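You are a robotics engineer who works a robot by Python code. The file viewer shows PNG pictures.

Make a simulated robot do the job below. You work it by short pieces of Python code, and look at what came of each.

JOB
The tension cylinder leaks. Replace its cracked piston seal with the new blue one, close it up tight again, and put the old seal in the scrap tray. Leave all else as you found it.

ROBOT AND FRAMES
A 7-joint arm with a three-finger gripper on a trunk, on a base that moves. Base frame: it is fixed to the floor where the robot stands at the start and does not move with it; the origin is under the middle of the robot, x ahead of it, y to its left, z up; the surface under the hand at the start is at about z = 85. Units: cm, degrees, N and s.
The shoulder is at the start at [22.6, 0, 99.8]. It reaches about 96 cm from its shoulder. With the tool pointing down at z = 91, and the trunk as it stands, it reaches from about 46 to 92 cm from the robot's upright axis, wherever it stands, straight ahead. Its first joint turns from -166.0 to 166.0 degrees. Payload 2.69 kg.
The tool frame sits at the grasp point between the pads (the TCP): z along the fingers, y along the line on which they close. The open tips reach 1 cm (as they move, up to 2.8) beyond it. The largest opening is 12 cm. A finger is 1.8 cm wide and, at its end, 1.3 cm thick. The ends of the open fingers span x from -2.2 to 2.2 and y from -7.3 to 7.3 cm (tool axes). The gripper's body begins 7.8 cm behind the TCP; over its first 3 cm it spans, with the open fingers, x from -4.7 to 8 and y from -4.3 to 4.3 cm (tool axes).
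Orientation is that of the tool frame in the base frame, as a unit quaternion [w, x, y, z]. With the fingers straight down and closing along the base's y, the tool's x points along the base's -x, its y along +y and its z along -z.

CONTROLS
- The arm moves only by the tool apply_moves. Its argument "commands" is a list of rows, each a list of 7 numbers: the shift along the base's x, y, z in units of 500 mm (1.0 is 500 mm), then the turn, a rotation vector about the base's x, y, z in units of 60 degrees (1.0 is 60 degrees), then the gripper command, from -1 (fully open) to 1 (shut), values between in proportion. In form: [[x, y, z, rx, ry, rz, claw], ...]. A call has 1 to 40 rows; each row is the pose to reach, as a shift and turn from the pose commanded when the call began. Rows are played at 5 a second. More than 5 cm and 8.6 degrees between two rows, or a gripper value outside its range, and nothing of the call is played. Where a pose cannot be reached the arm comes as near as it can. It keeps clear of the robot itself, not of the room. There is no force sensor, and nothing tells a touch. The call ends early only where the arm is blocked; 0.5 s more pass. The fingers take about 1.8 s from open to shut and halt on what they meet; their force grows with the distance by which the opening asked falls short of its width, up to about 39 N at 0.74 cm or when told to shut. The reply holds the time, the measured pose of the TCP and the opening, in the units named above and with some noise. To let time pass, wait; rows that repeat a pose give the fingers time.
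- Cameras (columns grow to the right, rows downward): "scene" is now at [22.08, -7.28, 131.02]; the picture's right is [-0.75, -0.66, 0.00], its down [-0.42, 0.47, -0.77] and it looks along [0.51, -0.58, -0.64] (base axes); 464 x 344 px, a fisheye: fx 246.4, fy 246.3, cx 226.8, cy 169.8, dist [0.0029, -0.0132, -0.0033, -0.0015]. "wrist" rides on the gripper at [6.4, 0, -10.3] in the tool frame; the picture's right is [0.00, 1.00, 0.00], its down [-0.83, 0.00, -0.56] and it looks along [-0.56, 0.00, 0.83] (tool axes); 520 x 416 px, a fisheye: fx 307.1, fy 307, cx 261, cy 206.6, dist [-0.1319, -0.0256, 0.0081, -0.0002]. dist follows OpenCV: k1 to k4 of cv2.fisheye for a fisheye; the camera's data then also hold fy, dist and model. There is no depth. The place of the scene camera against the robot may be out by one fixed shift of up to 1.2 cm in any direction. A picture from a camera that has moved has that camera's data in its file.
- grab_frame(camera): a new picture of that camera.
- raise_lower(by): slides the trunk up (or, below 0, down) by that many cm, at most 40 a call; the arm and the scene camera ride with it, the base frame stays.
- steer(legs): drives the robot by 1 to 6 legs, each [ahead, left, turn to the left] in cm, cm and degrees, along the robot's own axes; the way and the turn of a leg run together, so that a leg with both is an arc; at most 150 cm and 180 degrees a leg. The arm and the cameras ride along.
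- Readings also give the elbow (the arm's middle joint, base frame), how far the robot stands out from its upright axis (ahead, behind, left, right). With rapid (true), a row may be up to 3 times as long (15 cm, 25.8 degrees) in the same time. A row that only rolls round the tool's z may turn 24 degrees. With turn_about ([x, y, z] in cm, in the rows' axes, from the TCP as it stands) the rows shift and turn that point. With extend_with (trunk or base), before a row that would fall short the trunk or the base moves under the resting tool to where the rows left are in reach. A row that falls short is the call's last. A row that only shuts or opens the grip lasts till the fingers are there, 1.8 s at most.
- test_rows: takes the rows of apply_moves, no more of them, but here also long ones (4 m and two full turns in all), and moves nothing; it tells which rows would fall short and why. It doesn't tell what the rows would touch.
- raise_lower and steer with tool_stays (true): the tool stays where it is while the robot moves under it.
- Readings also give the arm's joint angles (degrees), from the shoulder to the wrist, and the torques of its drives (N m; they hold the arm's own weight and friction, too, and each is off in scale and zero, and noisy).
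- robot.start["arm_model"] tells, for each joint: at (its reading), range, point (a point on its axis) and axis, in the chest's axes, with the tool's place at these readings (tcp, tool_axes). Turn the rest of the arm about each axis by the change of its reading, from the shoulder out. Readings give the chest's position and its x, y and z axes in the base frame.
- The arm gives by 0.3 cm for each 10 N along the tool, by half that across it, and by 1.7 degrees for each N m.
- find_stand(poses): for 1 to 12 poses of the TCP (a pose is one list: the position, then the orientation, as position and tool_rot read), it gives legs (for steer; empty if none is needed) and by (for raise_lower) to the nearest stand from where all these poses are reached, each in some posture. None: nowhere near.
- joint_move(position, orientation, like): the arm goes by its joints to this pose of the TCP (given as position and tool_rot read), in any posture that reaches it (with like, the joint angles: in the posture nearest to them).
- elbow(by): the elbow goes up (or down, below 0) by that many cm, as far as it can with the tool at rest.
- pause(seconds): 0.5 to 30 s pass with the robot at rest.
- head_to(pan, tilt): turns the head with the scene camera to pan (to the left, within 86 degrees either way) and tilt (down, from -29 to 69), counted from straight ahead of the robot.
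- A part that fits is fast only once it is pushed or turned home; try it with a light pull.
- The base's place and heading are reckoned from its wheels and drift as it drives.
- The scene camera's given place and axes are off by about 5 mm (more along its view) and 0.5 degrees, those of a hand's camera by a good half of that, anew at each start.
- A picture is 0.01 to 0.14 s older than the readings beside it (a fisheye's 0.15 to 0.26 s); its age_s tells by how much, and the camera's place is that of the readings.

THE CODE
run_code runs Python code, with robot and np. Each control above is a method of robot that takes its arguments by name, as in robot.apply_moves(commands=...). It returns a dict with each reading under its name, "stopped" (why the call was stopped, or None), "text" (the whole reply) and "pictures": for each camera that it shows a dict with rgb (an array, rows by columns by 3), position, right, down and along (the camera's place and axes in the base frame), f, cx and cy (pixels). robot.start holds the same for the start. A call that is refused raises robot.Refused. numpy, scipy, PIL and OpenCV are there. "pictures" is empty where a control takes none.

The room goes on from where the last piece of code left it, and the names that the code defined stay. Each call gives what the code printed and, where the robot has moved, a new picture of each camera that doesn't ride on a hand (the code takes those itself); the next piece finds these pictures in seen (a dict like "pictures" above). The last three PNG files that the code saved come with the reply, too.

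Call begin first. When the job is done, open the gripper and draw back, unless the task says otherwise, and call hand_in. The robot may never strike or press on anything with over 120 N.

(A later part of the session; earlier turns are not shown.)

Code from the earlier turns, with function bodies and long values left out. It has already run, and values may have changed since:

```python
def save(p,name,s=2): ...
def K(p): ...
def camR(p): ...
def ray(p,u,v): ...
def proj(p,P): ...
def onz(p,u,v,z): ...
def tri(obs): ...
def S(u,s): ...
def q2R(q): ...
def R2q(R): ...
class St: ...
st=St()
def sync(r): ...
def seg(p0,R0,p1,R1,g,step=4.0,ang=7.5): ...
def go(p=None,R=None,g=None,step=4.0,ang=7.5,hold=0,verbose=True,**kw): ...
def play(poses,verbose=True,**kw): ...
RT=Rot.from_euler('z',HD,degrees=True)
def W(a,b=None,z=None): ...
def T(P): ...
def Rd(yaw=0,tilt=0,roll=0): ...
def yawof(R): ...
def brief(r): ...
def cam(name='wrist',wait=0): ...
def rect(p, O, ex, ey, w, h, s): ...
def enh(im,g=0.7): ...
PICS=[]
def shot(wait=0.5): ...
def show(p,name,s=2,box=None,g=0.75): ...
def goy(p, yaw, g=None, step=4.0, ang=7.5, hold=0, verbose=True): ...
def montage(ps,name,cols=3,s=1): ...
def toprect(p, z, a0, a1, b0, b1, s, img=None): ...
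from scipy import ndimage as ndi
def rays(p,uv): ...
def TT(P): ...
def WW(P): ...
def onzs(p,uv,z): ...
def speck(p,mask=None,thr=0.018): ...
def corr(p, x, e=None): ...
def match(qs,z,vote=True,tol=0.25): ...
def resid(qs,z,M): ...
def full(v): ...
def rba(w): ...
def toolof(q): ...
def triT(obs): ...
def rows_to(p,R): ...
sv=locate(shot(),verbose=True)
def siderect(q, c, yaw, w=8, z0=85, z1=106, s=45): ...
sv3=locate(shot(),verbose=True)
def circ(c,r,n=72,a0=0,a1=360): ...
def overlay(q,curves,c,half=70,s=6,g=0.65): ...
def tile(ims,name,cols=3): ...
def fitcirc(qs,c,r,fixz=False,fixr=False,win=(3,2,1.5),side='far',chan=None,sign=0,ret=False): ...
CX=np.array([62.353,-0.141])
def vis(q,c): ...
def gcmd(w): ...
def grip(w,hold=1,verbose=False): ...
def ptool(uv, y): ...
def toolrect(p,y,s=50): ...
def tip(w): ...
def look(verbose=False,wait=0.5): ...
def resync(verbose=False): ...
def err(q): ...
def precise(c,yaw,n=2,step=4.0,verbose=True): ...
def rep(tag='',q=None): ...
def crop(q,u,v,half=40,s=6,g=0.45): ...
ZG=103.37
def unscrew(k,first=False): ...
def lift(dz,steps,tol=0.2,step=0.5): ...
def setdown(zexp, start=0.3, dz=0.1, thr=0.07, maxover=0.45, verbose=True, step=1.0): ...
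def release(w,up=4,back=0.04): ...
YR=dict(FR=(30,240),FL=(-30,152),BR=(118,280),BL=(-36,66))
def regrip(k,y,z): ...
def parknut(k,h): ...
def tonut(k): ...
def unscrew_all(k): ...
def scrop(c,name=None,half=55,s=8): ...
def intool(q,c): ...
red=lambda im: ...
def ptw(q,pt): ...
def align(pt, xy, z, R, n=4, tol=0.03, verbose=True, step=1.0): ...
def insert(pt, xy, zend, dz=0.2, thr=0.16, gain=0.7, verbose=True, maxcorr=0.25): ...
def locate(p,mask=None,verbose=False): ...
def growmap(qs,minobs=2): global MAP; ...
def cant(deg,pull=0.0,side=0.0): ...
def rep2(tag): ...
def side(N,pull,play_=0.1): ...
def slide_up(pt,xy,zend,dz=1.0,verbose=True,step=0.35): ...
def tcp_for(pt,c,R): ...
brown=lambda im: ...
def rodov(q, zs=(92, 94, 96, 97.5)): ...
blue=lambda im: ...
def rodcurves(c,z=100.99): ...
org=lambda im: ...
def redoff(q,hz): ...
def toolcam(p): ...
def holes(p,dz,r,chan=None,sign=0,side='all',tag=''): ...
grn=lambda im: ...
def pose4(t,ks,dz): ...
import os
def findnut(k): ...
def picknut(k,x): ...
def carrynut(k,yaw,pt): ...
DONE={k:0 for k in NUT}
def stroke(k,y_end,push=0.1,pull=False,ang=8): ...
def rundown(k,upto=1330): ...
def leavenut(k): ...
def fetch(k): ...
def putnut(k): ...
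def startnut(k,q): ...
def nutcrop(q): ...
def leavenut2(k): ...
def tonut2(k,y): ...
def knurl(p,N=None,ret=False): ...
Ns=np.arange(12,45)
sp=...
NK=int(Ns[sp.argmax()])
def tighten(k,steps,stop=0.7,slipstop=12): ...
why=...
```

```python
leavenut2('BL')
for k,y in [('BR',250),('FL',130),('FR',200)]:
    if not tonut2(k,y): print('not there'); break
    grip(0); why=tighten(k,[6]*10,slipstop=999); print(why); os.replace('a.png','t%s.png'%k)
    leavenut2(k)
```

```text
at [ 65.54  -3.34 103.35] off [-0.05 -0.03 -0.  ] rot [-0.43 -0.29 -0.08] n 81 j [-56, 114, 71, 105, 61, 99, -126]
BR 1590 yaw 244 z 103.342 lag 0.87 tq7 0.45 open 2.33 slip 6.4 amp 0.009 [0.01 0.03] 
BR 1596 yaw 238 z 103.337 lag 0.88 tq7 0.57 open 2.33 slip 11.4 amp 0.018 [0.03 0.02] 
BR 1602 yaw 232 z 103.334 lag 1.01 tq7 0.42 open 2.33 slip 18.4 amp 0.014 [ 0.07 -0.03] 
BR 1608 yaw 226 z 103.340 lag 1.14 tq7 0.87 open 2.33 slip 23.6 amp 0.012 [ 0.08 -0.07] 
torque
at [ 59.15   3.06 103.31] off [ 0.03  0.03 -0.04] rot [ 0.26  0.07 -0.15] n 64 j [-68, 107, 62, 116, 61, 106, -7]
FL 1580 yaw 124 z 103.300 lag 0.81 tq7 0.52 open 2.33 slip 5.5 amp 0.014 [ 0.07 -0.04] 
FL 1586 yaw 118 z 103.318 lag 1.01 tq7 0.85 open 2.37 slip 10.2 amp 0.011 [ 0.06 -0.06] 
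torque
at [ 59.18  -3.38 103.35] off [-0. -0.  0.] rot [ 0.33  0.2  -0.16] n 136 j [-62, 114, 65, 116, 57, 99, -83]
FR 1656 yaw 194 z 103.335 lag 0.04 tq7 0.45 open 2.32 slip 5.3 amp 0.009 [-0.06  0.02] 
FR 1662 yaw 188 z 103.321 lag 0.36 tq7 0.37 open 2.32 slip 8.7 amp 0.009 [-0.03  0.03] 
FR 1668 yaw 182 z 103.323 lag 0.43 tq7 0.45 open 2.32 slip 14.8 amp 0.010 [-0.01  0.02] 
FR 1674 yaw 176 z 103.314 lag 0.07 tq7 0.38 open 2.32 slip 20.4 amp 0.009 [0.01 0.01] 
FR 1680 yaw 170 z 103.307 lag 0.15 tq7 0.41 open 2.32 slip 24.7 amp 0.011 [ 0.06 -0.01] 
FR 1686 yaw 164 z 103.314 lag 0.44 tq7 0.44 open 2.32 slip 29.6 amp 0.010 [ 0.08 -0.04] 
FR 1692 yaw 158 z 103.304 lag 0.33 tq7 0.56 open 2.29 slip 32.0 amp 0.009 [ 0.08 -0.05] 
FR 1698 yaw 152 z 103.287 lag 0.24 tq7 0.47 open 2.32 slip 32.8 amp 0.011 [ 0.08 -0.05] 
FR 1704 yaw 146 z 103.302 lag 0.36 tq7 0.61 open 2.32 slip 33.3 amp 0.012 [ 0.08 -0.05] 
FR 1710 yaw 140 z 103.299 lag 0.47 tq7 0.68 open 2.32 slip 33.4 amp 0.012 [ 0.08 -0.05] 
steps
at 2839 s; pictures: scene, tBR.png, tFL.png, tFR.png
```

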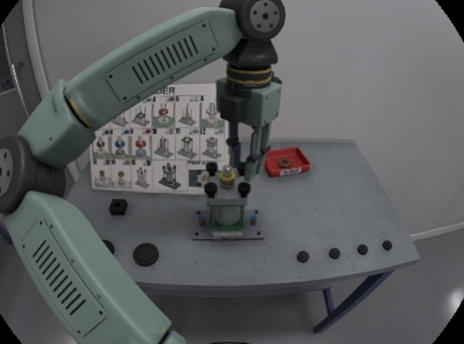

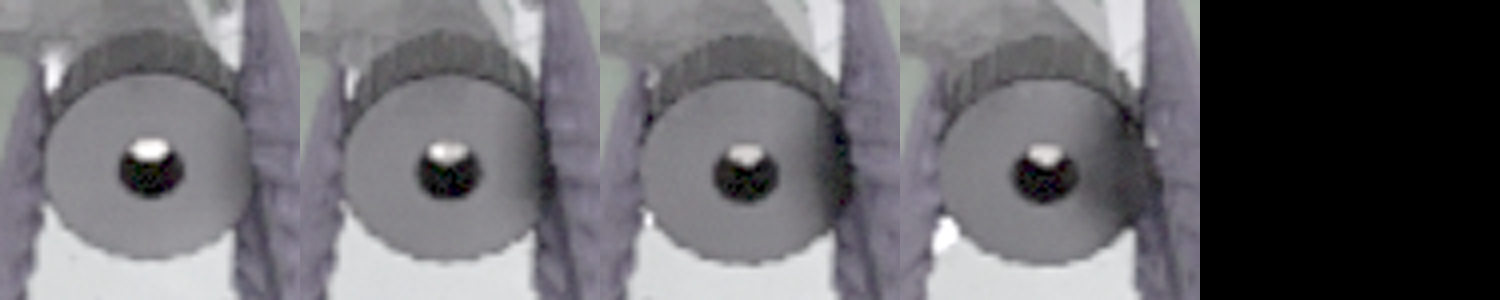

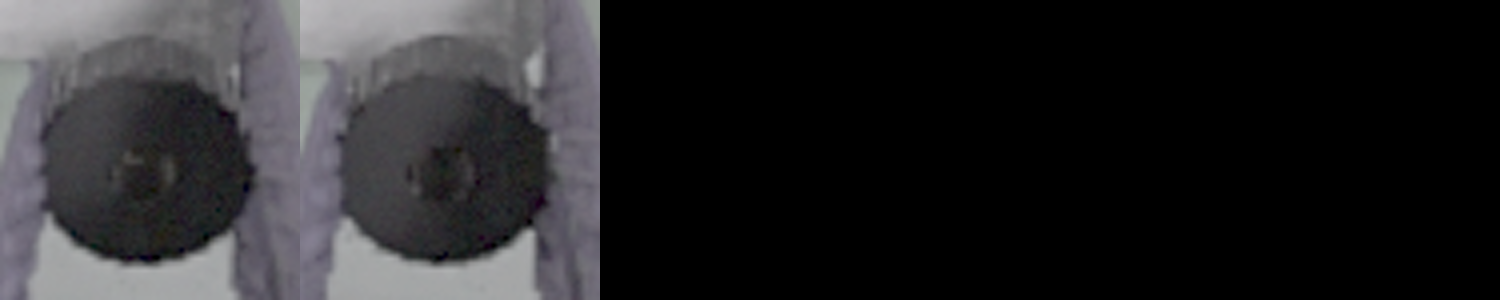

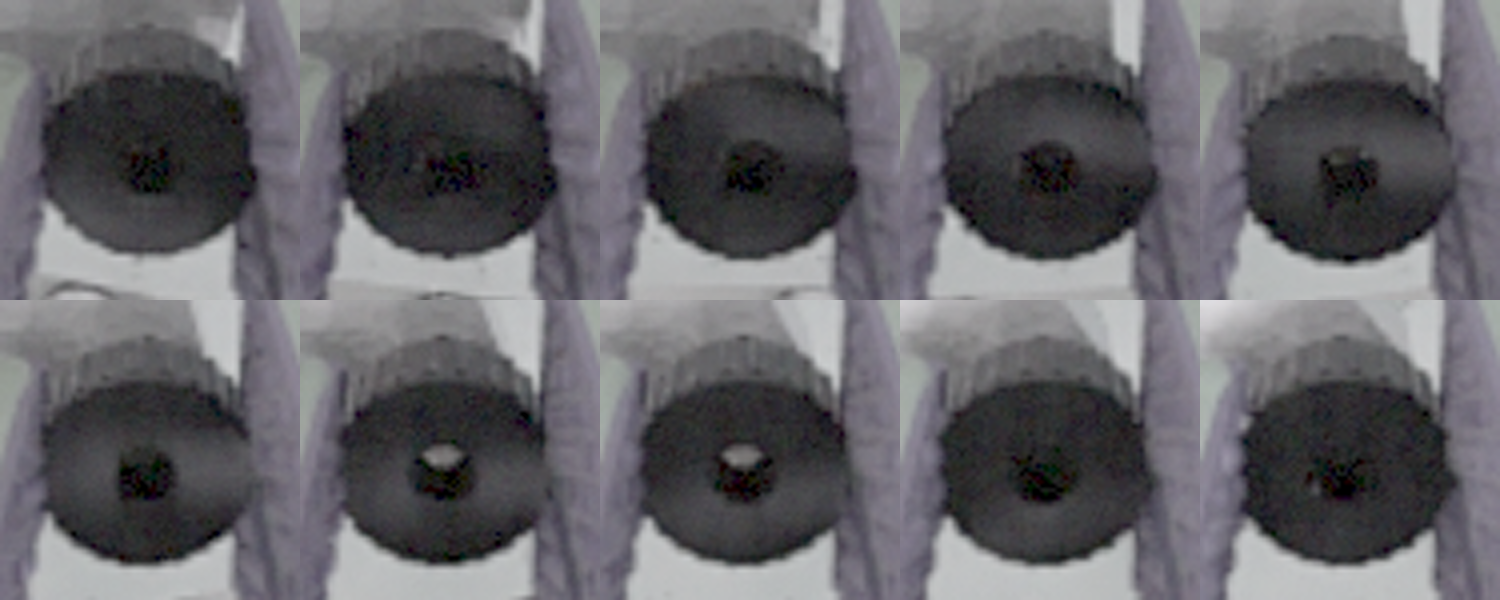

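```python
if tonut2('FR',200):
    grip(0); why=tighten('FR',[6]*15,stop=0.78,slipstop=999); print(why)
    leavenut2('FR')
```

```text
at [ 59.25  -3.36 103.36] off [0.07 0.02 0.01] rot [ 0.14 -0.05  0.43] n 126 j [-62, 114, 65, 116, 57, 99, -83]
FR 1716 yaw 194 z 103.350 lag 0.71 tq7 0.45 open 2.32 slip 6.3 amp 0.013 [ 0.02 -0.  ] 
FR 1722 yaw 188 z 103.353 lag 0.65 tq7 0.42 open 2.32 slip 12.6 amp 0.016 [ 0.07 -0.03] 
FR 1728 yaw 182 z 103.350 lag 0.83 tq7 0.65 open 2.32 slip 15.3 amp 0.015 [ 0.06 -0.05] 
FR 1734 yaw 176 z 103.353 lag 0.91 tq7 0.71 open 2.32 slip 16.1 amp 0.015 [ 0.06 -0.06] 
FR 1740 yaw 170 z 103.341 lag 0.57 tq7 0.38 open 2.32 slip 16.4 amp 0.015 [ 0.06 -0.06] 
FR 1746 yaw 164 z 103.353 lag 0.81 tq7 0.71 open 2.32 slip 17.5 amp 0.013 [ 0.07 -0.06] 
FR 1752 yaw 158 z 103.338 lag 1.50 tq7 0.96 open 2.35 slip 18.5 amp 0.009 [ 0.08 -0.06] 
torque
at 2861 s; pictures: scene, a.png
```

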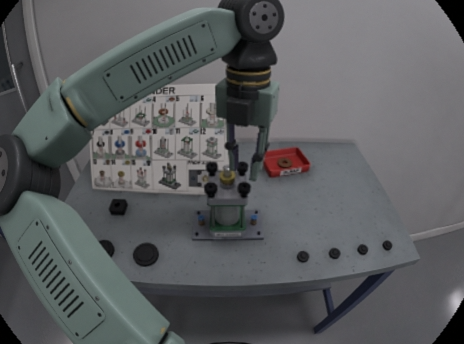

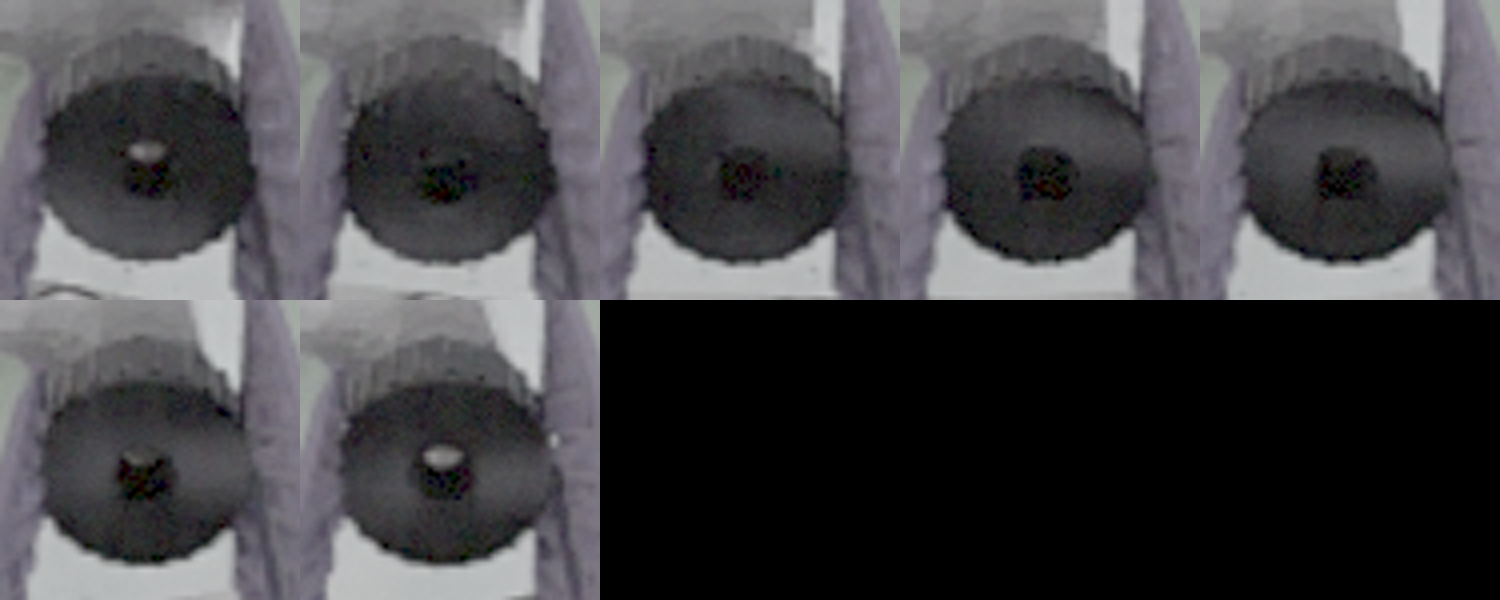

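```python
goy(W(61,-13,109),90,verbose=False); grip(12,hold=2)
print(sv['P'],RT.inv().apply(sv['R'].apply([0,0,1])), sv3['P'])
go(WW(sv['P']),sv['R'],verbose=False); f1=rep('side'); 
go(WW(sv3['P']),sv3['R'],step=2,verbose=False); f3=rep('low')
go(WW(sv['P']),sv['R'],step=2,verbose=False)
go(W(61,-13,109),Rd(90),verbose=False); st.yaw=90
face=(CX[0],CX[1]-3.2)
tile([siderect(x,face,90,w=5.5,z0=95,z1=104,s=60) for x in (sv,f1)]+[siderect(x,face,90,w=5.5,z0=95,z1=104,s=60) for x in (sv3,f3)],'a.png',2)
tile([siderect(x,face,90,w=7,z0=85,z1=106,s=40) for x in (sv,f1)],'b.png',2)
show(f1,'w.png',2)
```

```text
[ 61.91 -14.02 102.94] [ 0.    0.48 -0.88] [ 62.29 -10.19  93.88]
side P [ 62.03 -14.11 102.94] d [ 0.12 -0.09 -0.  ] dr [-0.23 -0.21  0.3 ] open 11.96 tq [0.05, 18.62, -9.41, -3.15, 0.24, 0.81, 0.0] n 99
low P [ 62.4  -10.2   93.94] d [ 0.11 -0.02  0.07] dr [-0.22 -0.17  0.34] open 11.96 tq [-0.55, 19.0, -9.8, -2.64, 0.11, 0.95, 0.07] n 86
at 2871 s; pictures: scene, a.png, b.png, w.png
```

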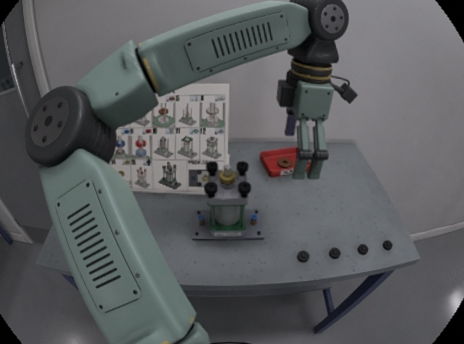

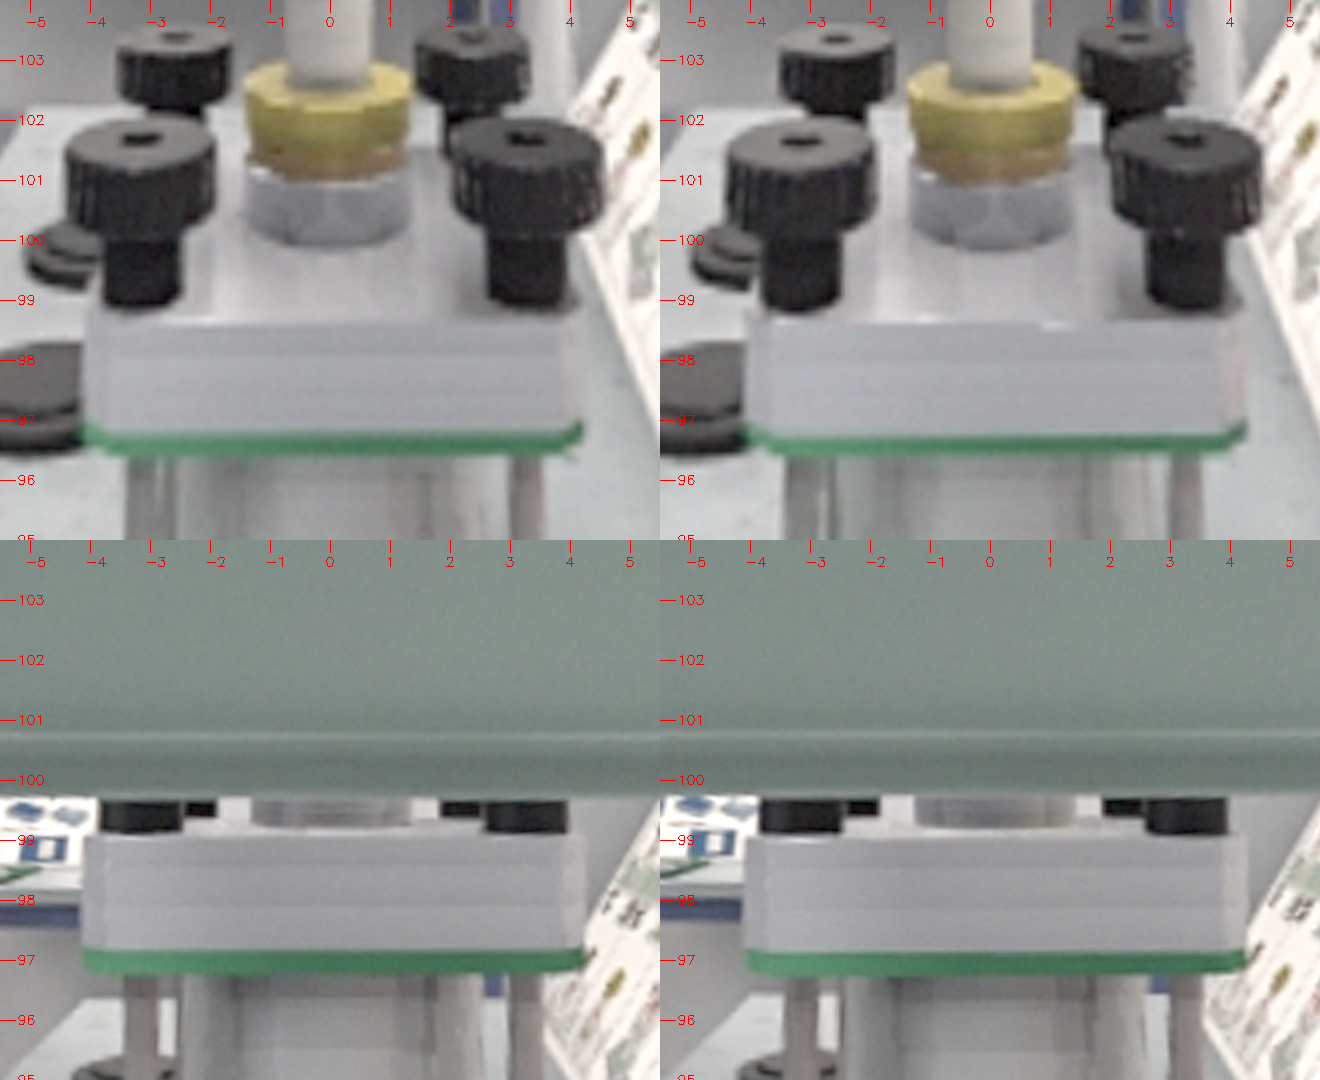

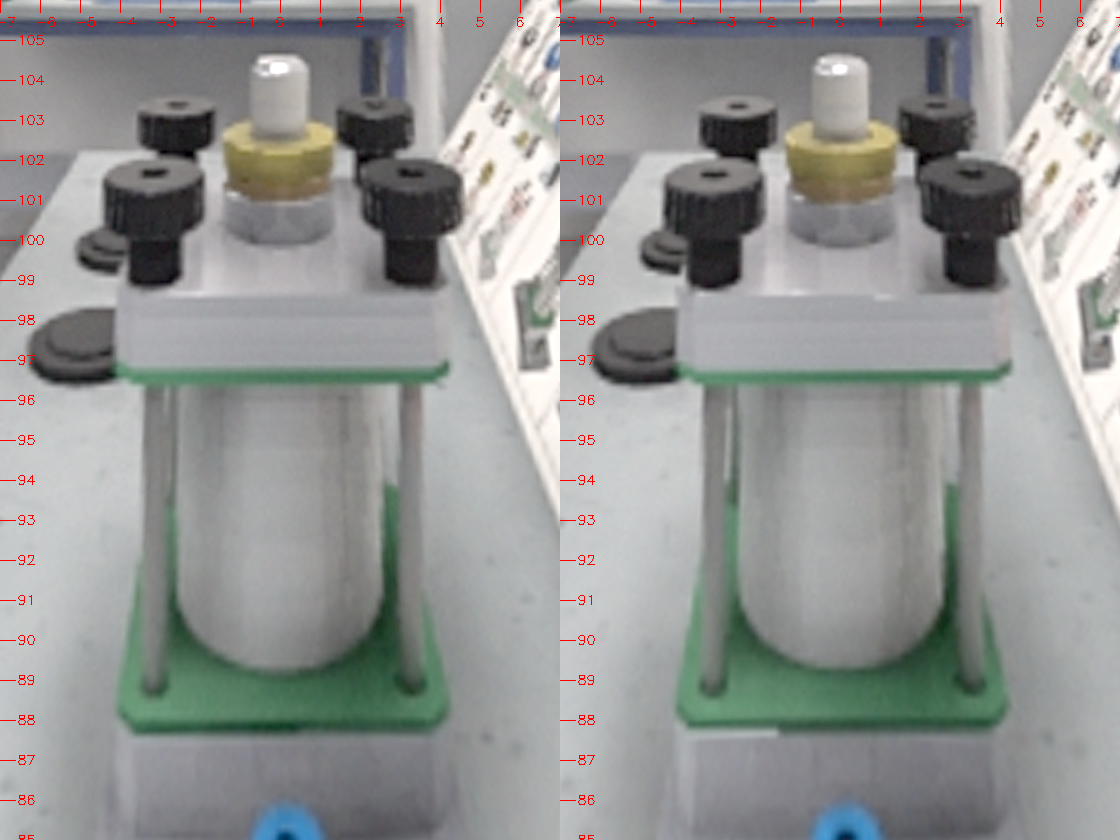

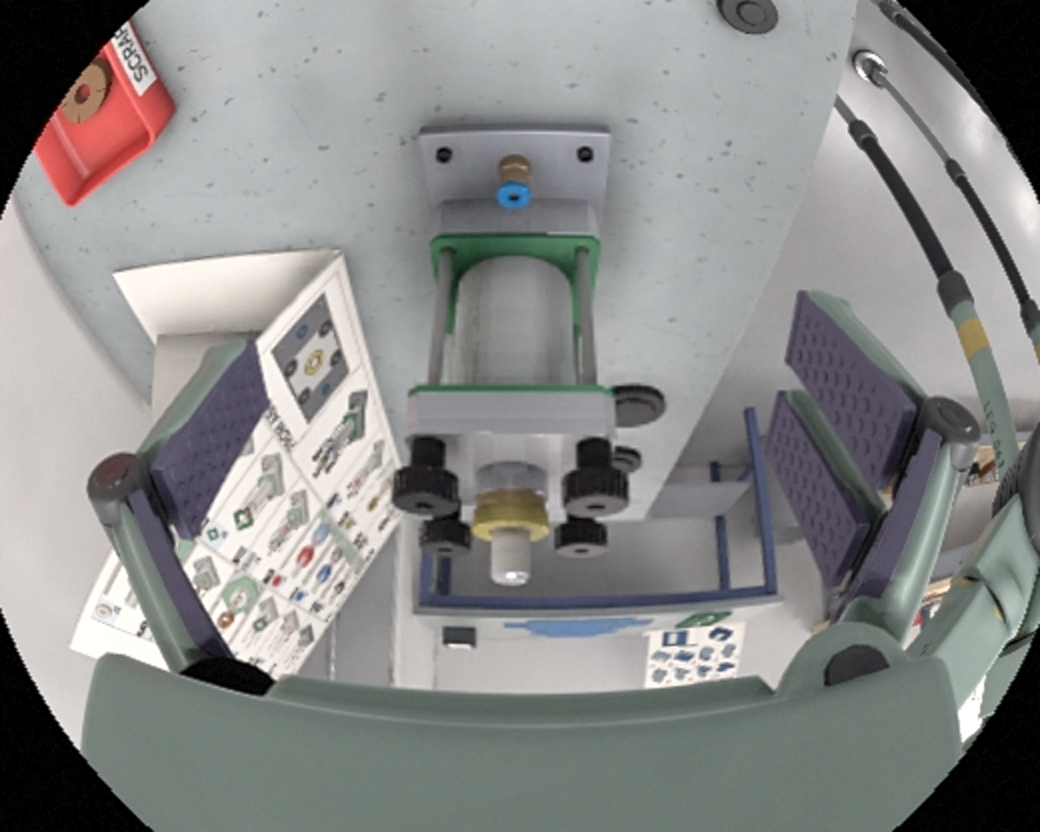

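```python
goy(W(58,-22,112),45,verbose=False); goy(W(56,-24,112),0,verbose=False); qf=rep('back')
show(qf,'w.png',2)
sc=cam('scene'); show(sc,'s.png',3)
show(robot.start['pictures']['scene'],'a.png',2)
print(st.last['opening'],st.last['stopped'])
```

```text
back P [ 56.1  -23.93 112.04] d [0.1  0.07 0.04] dr [-0.06  0.09  0.18] open 11.96 tq [-0.09, 17.65, -9.0, -2.38, 0.11, 0.02, 0.17] n 167
11.96 None
at 2875 s; pictures: scene, w.png, s.png, a.png
```

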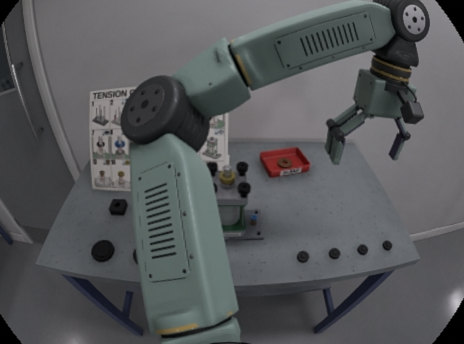

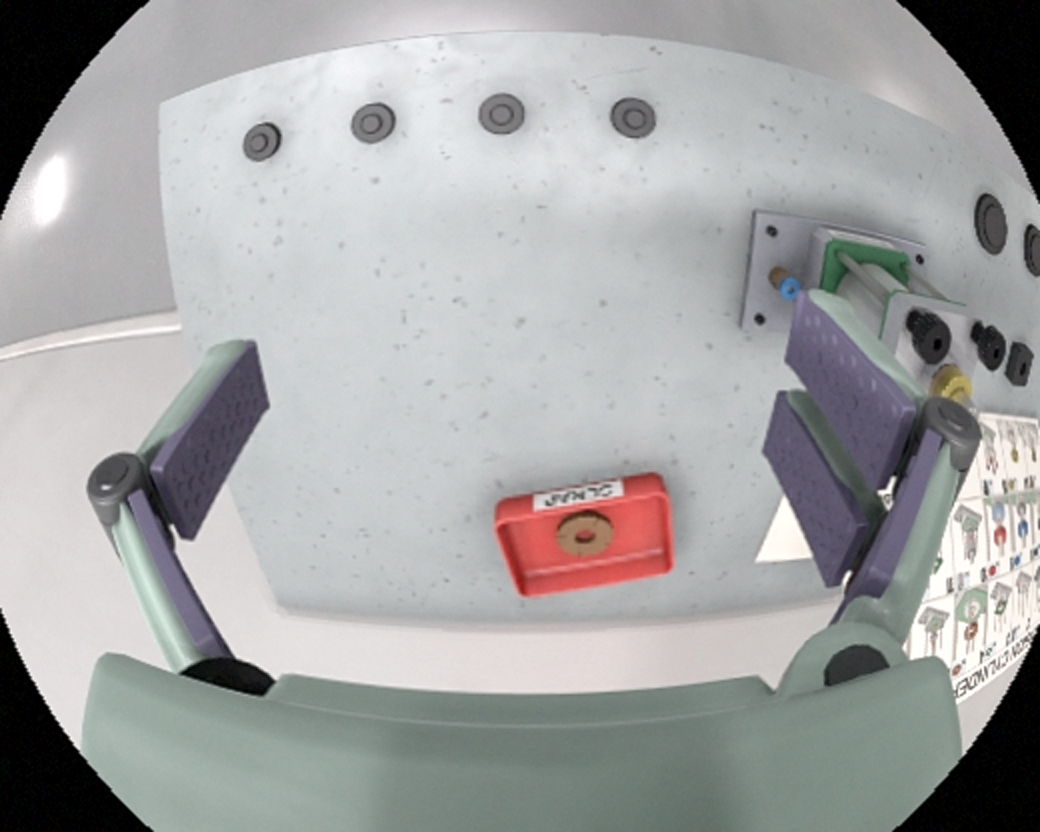

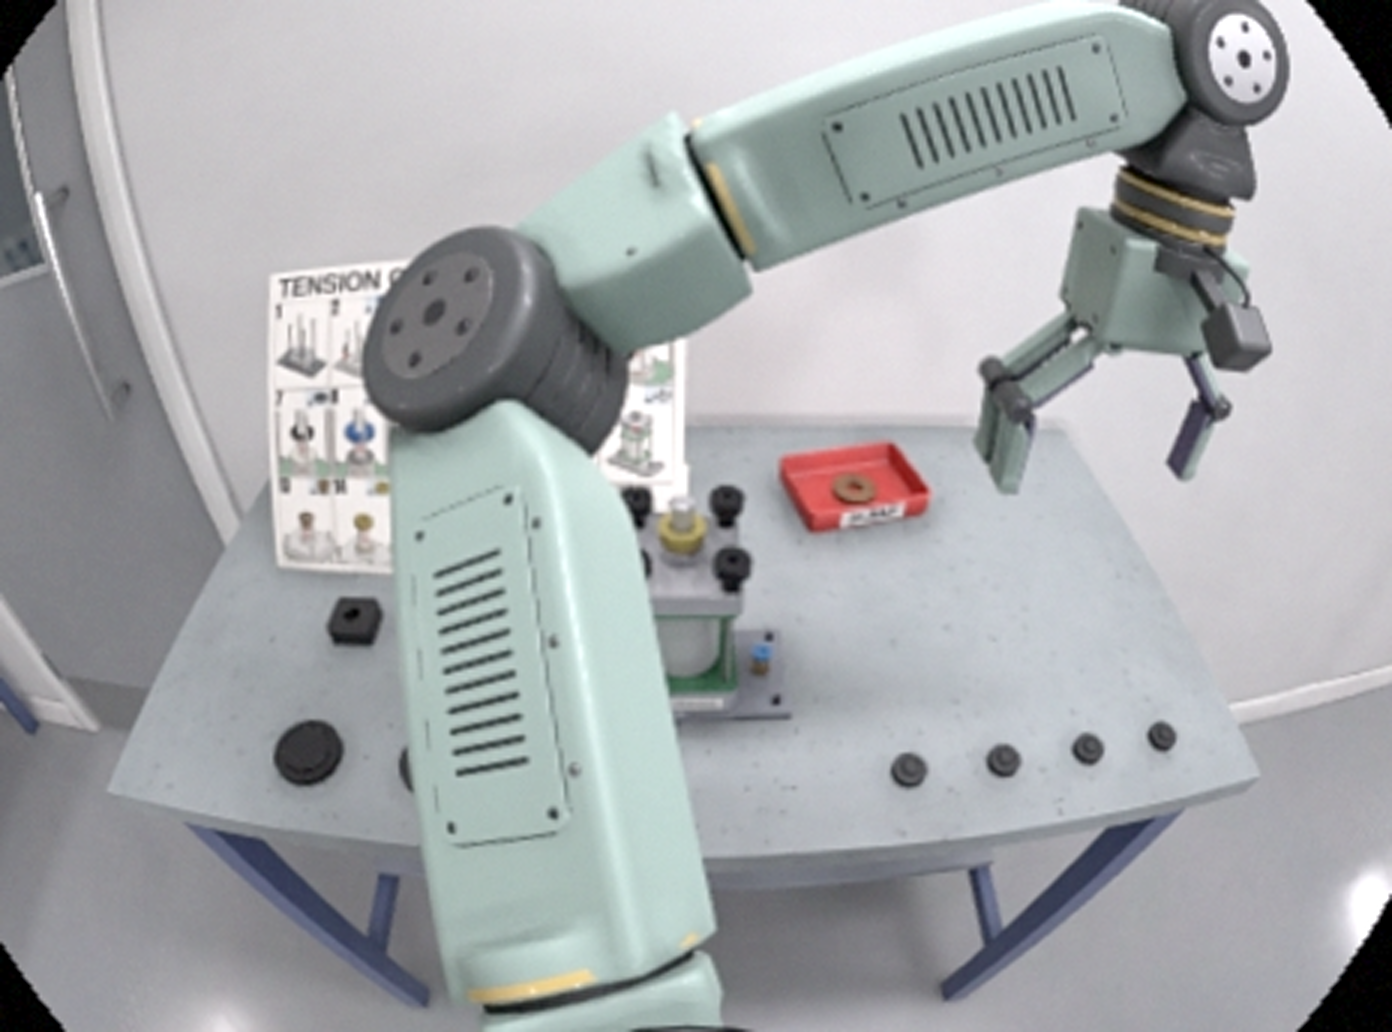

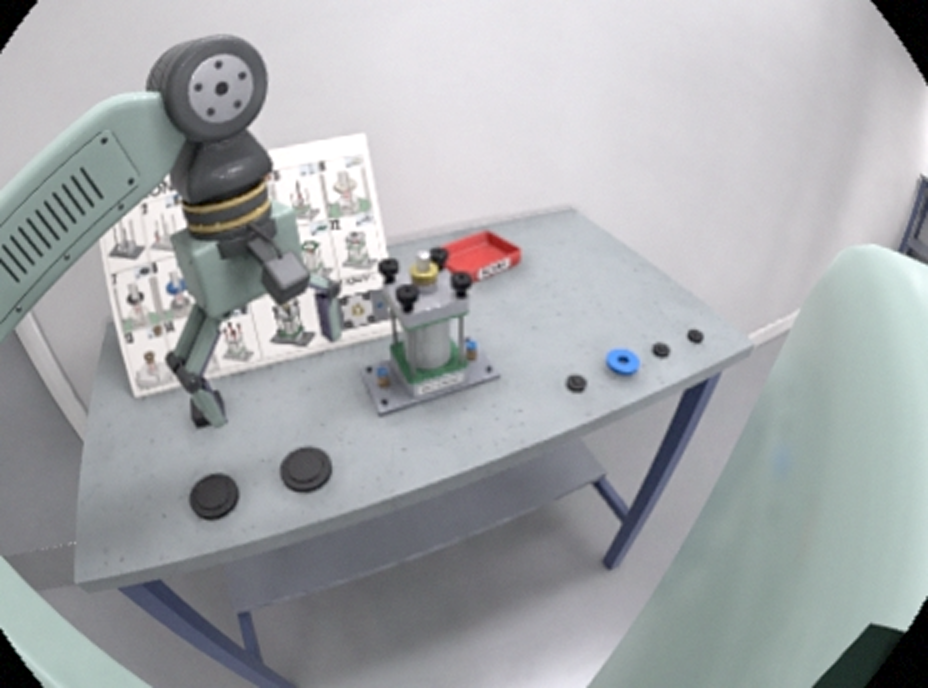

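Request:
hand_in()

```text
Handed in.
```

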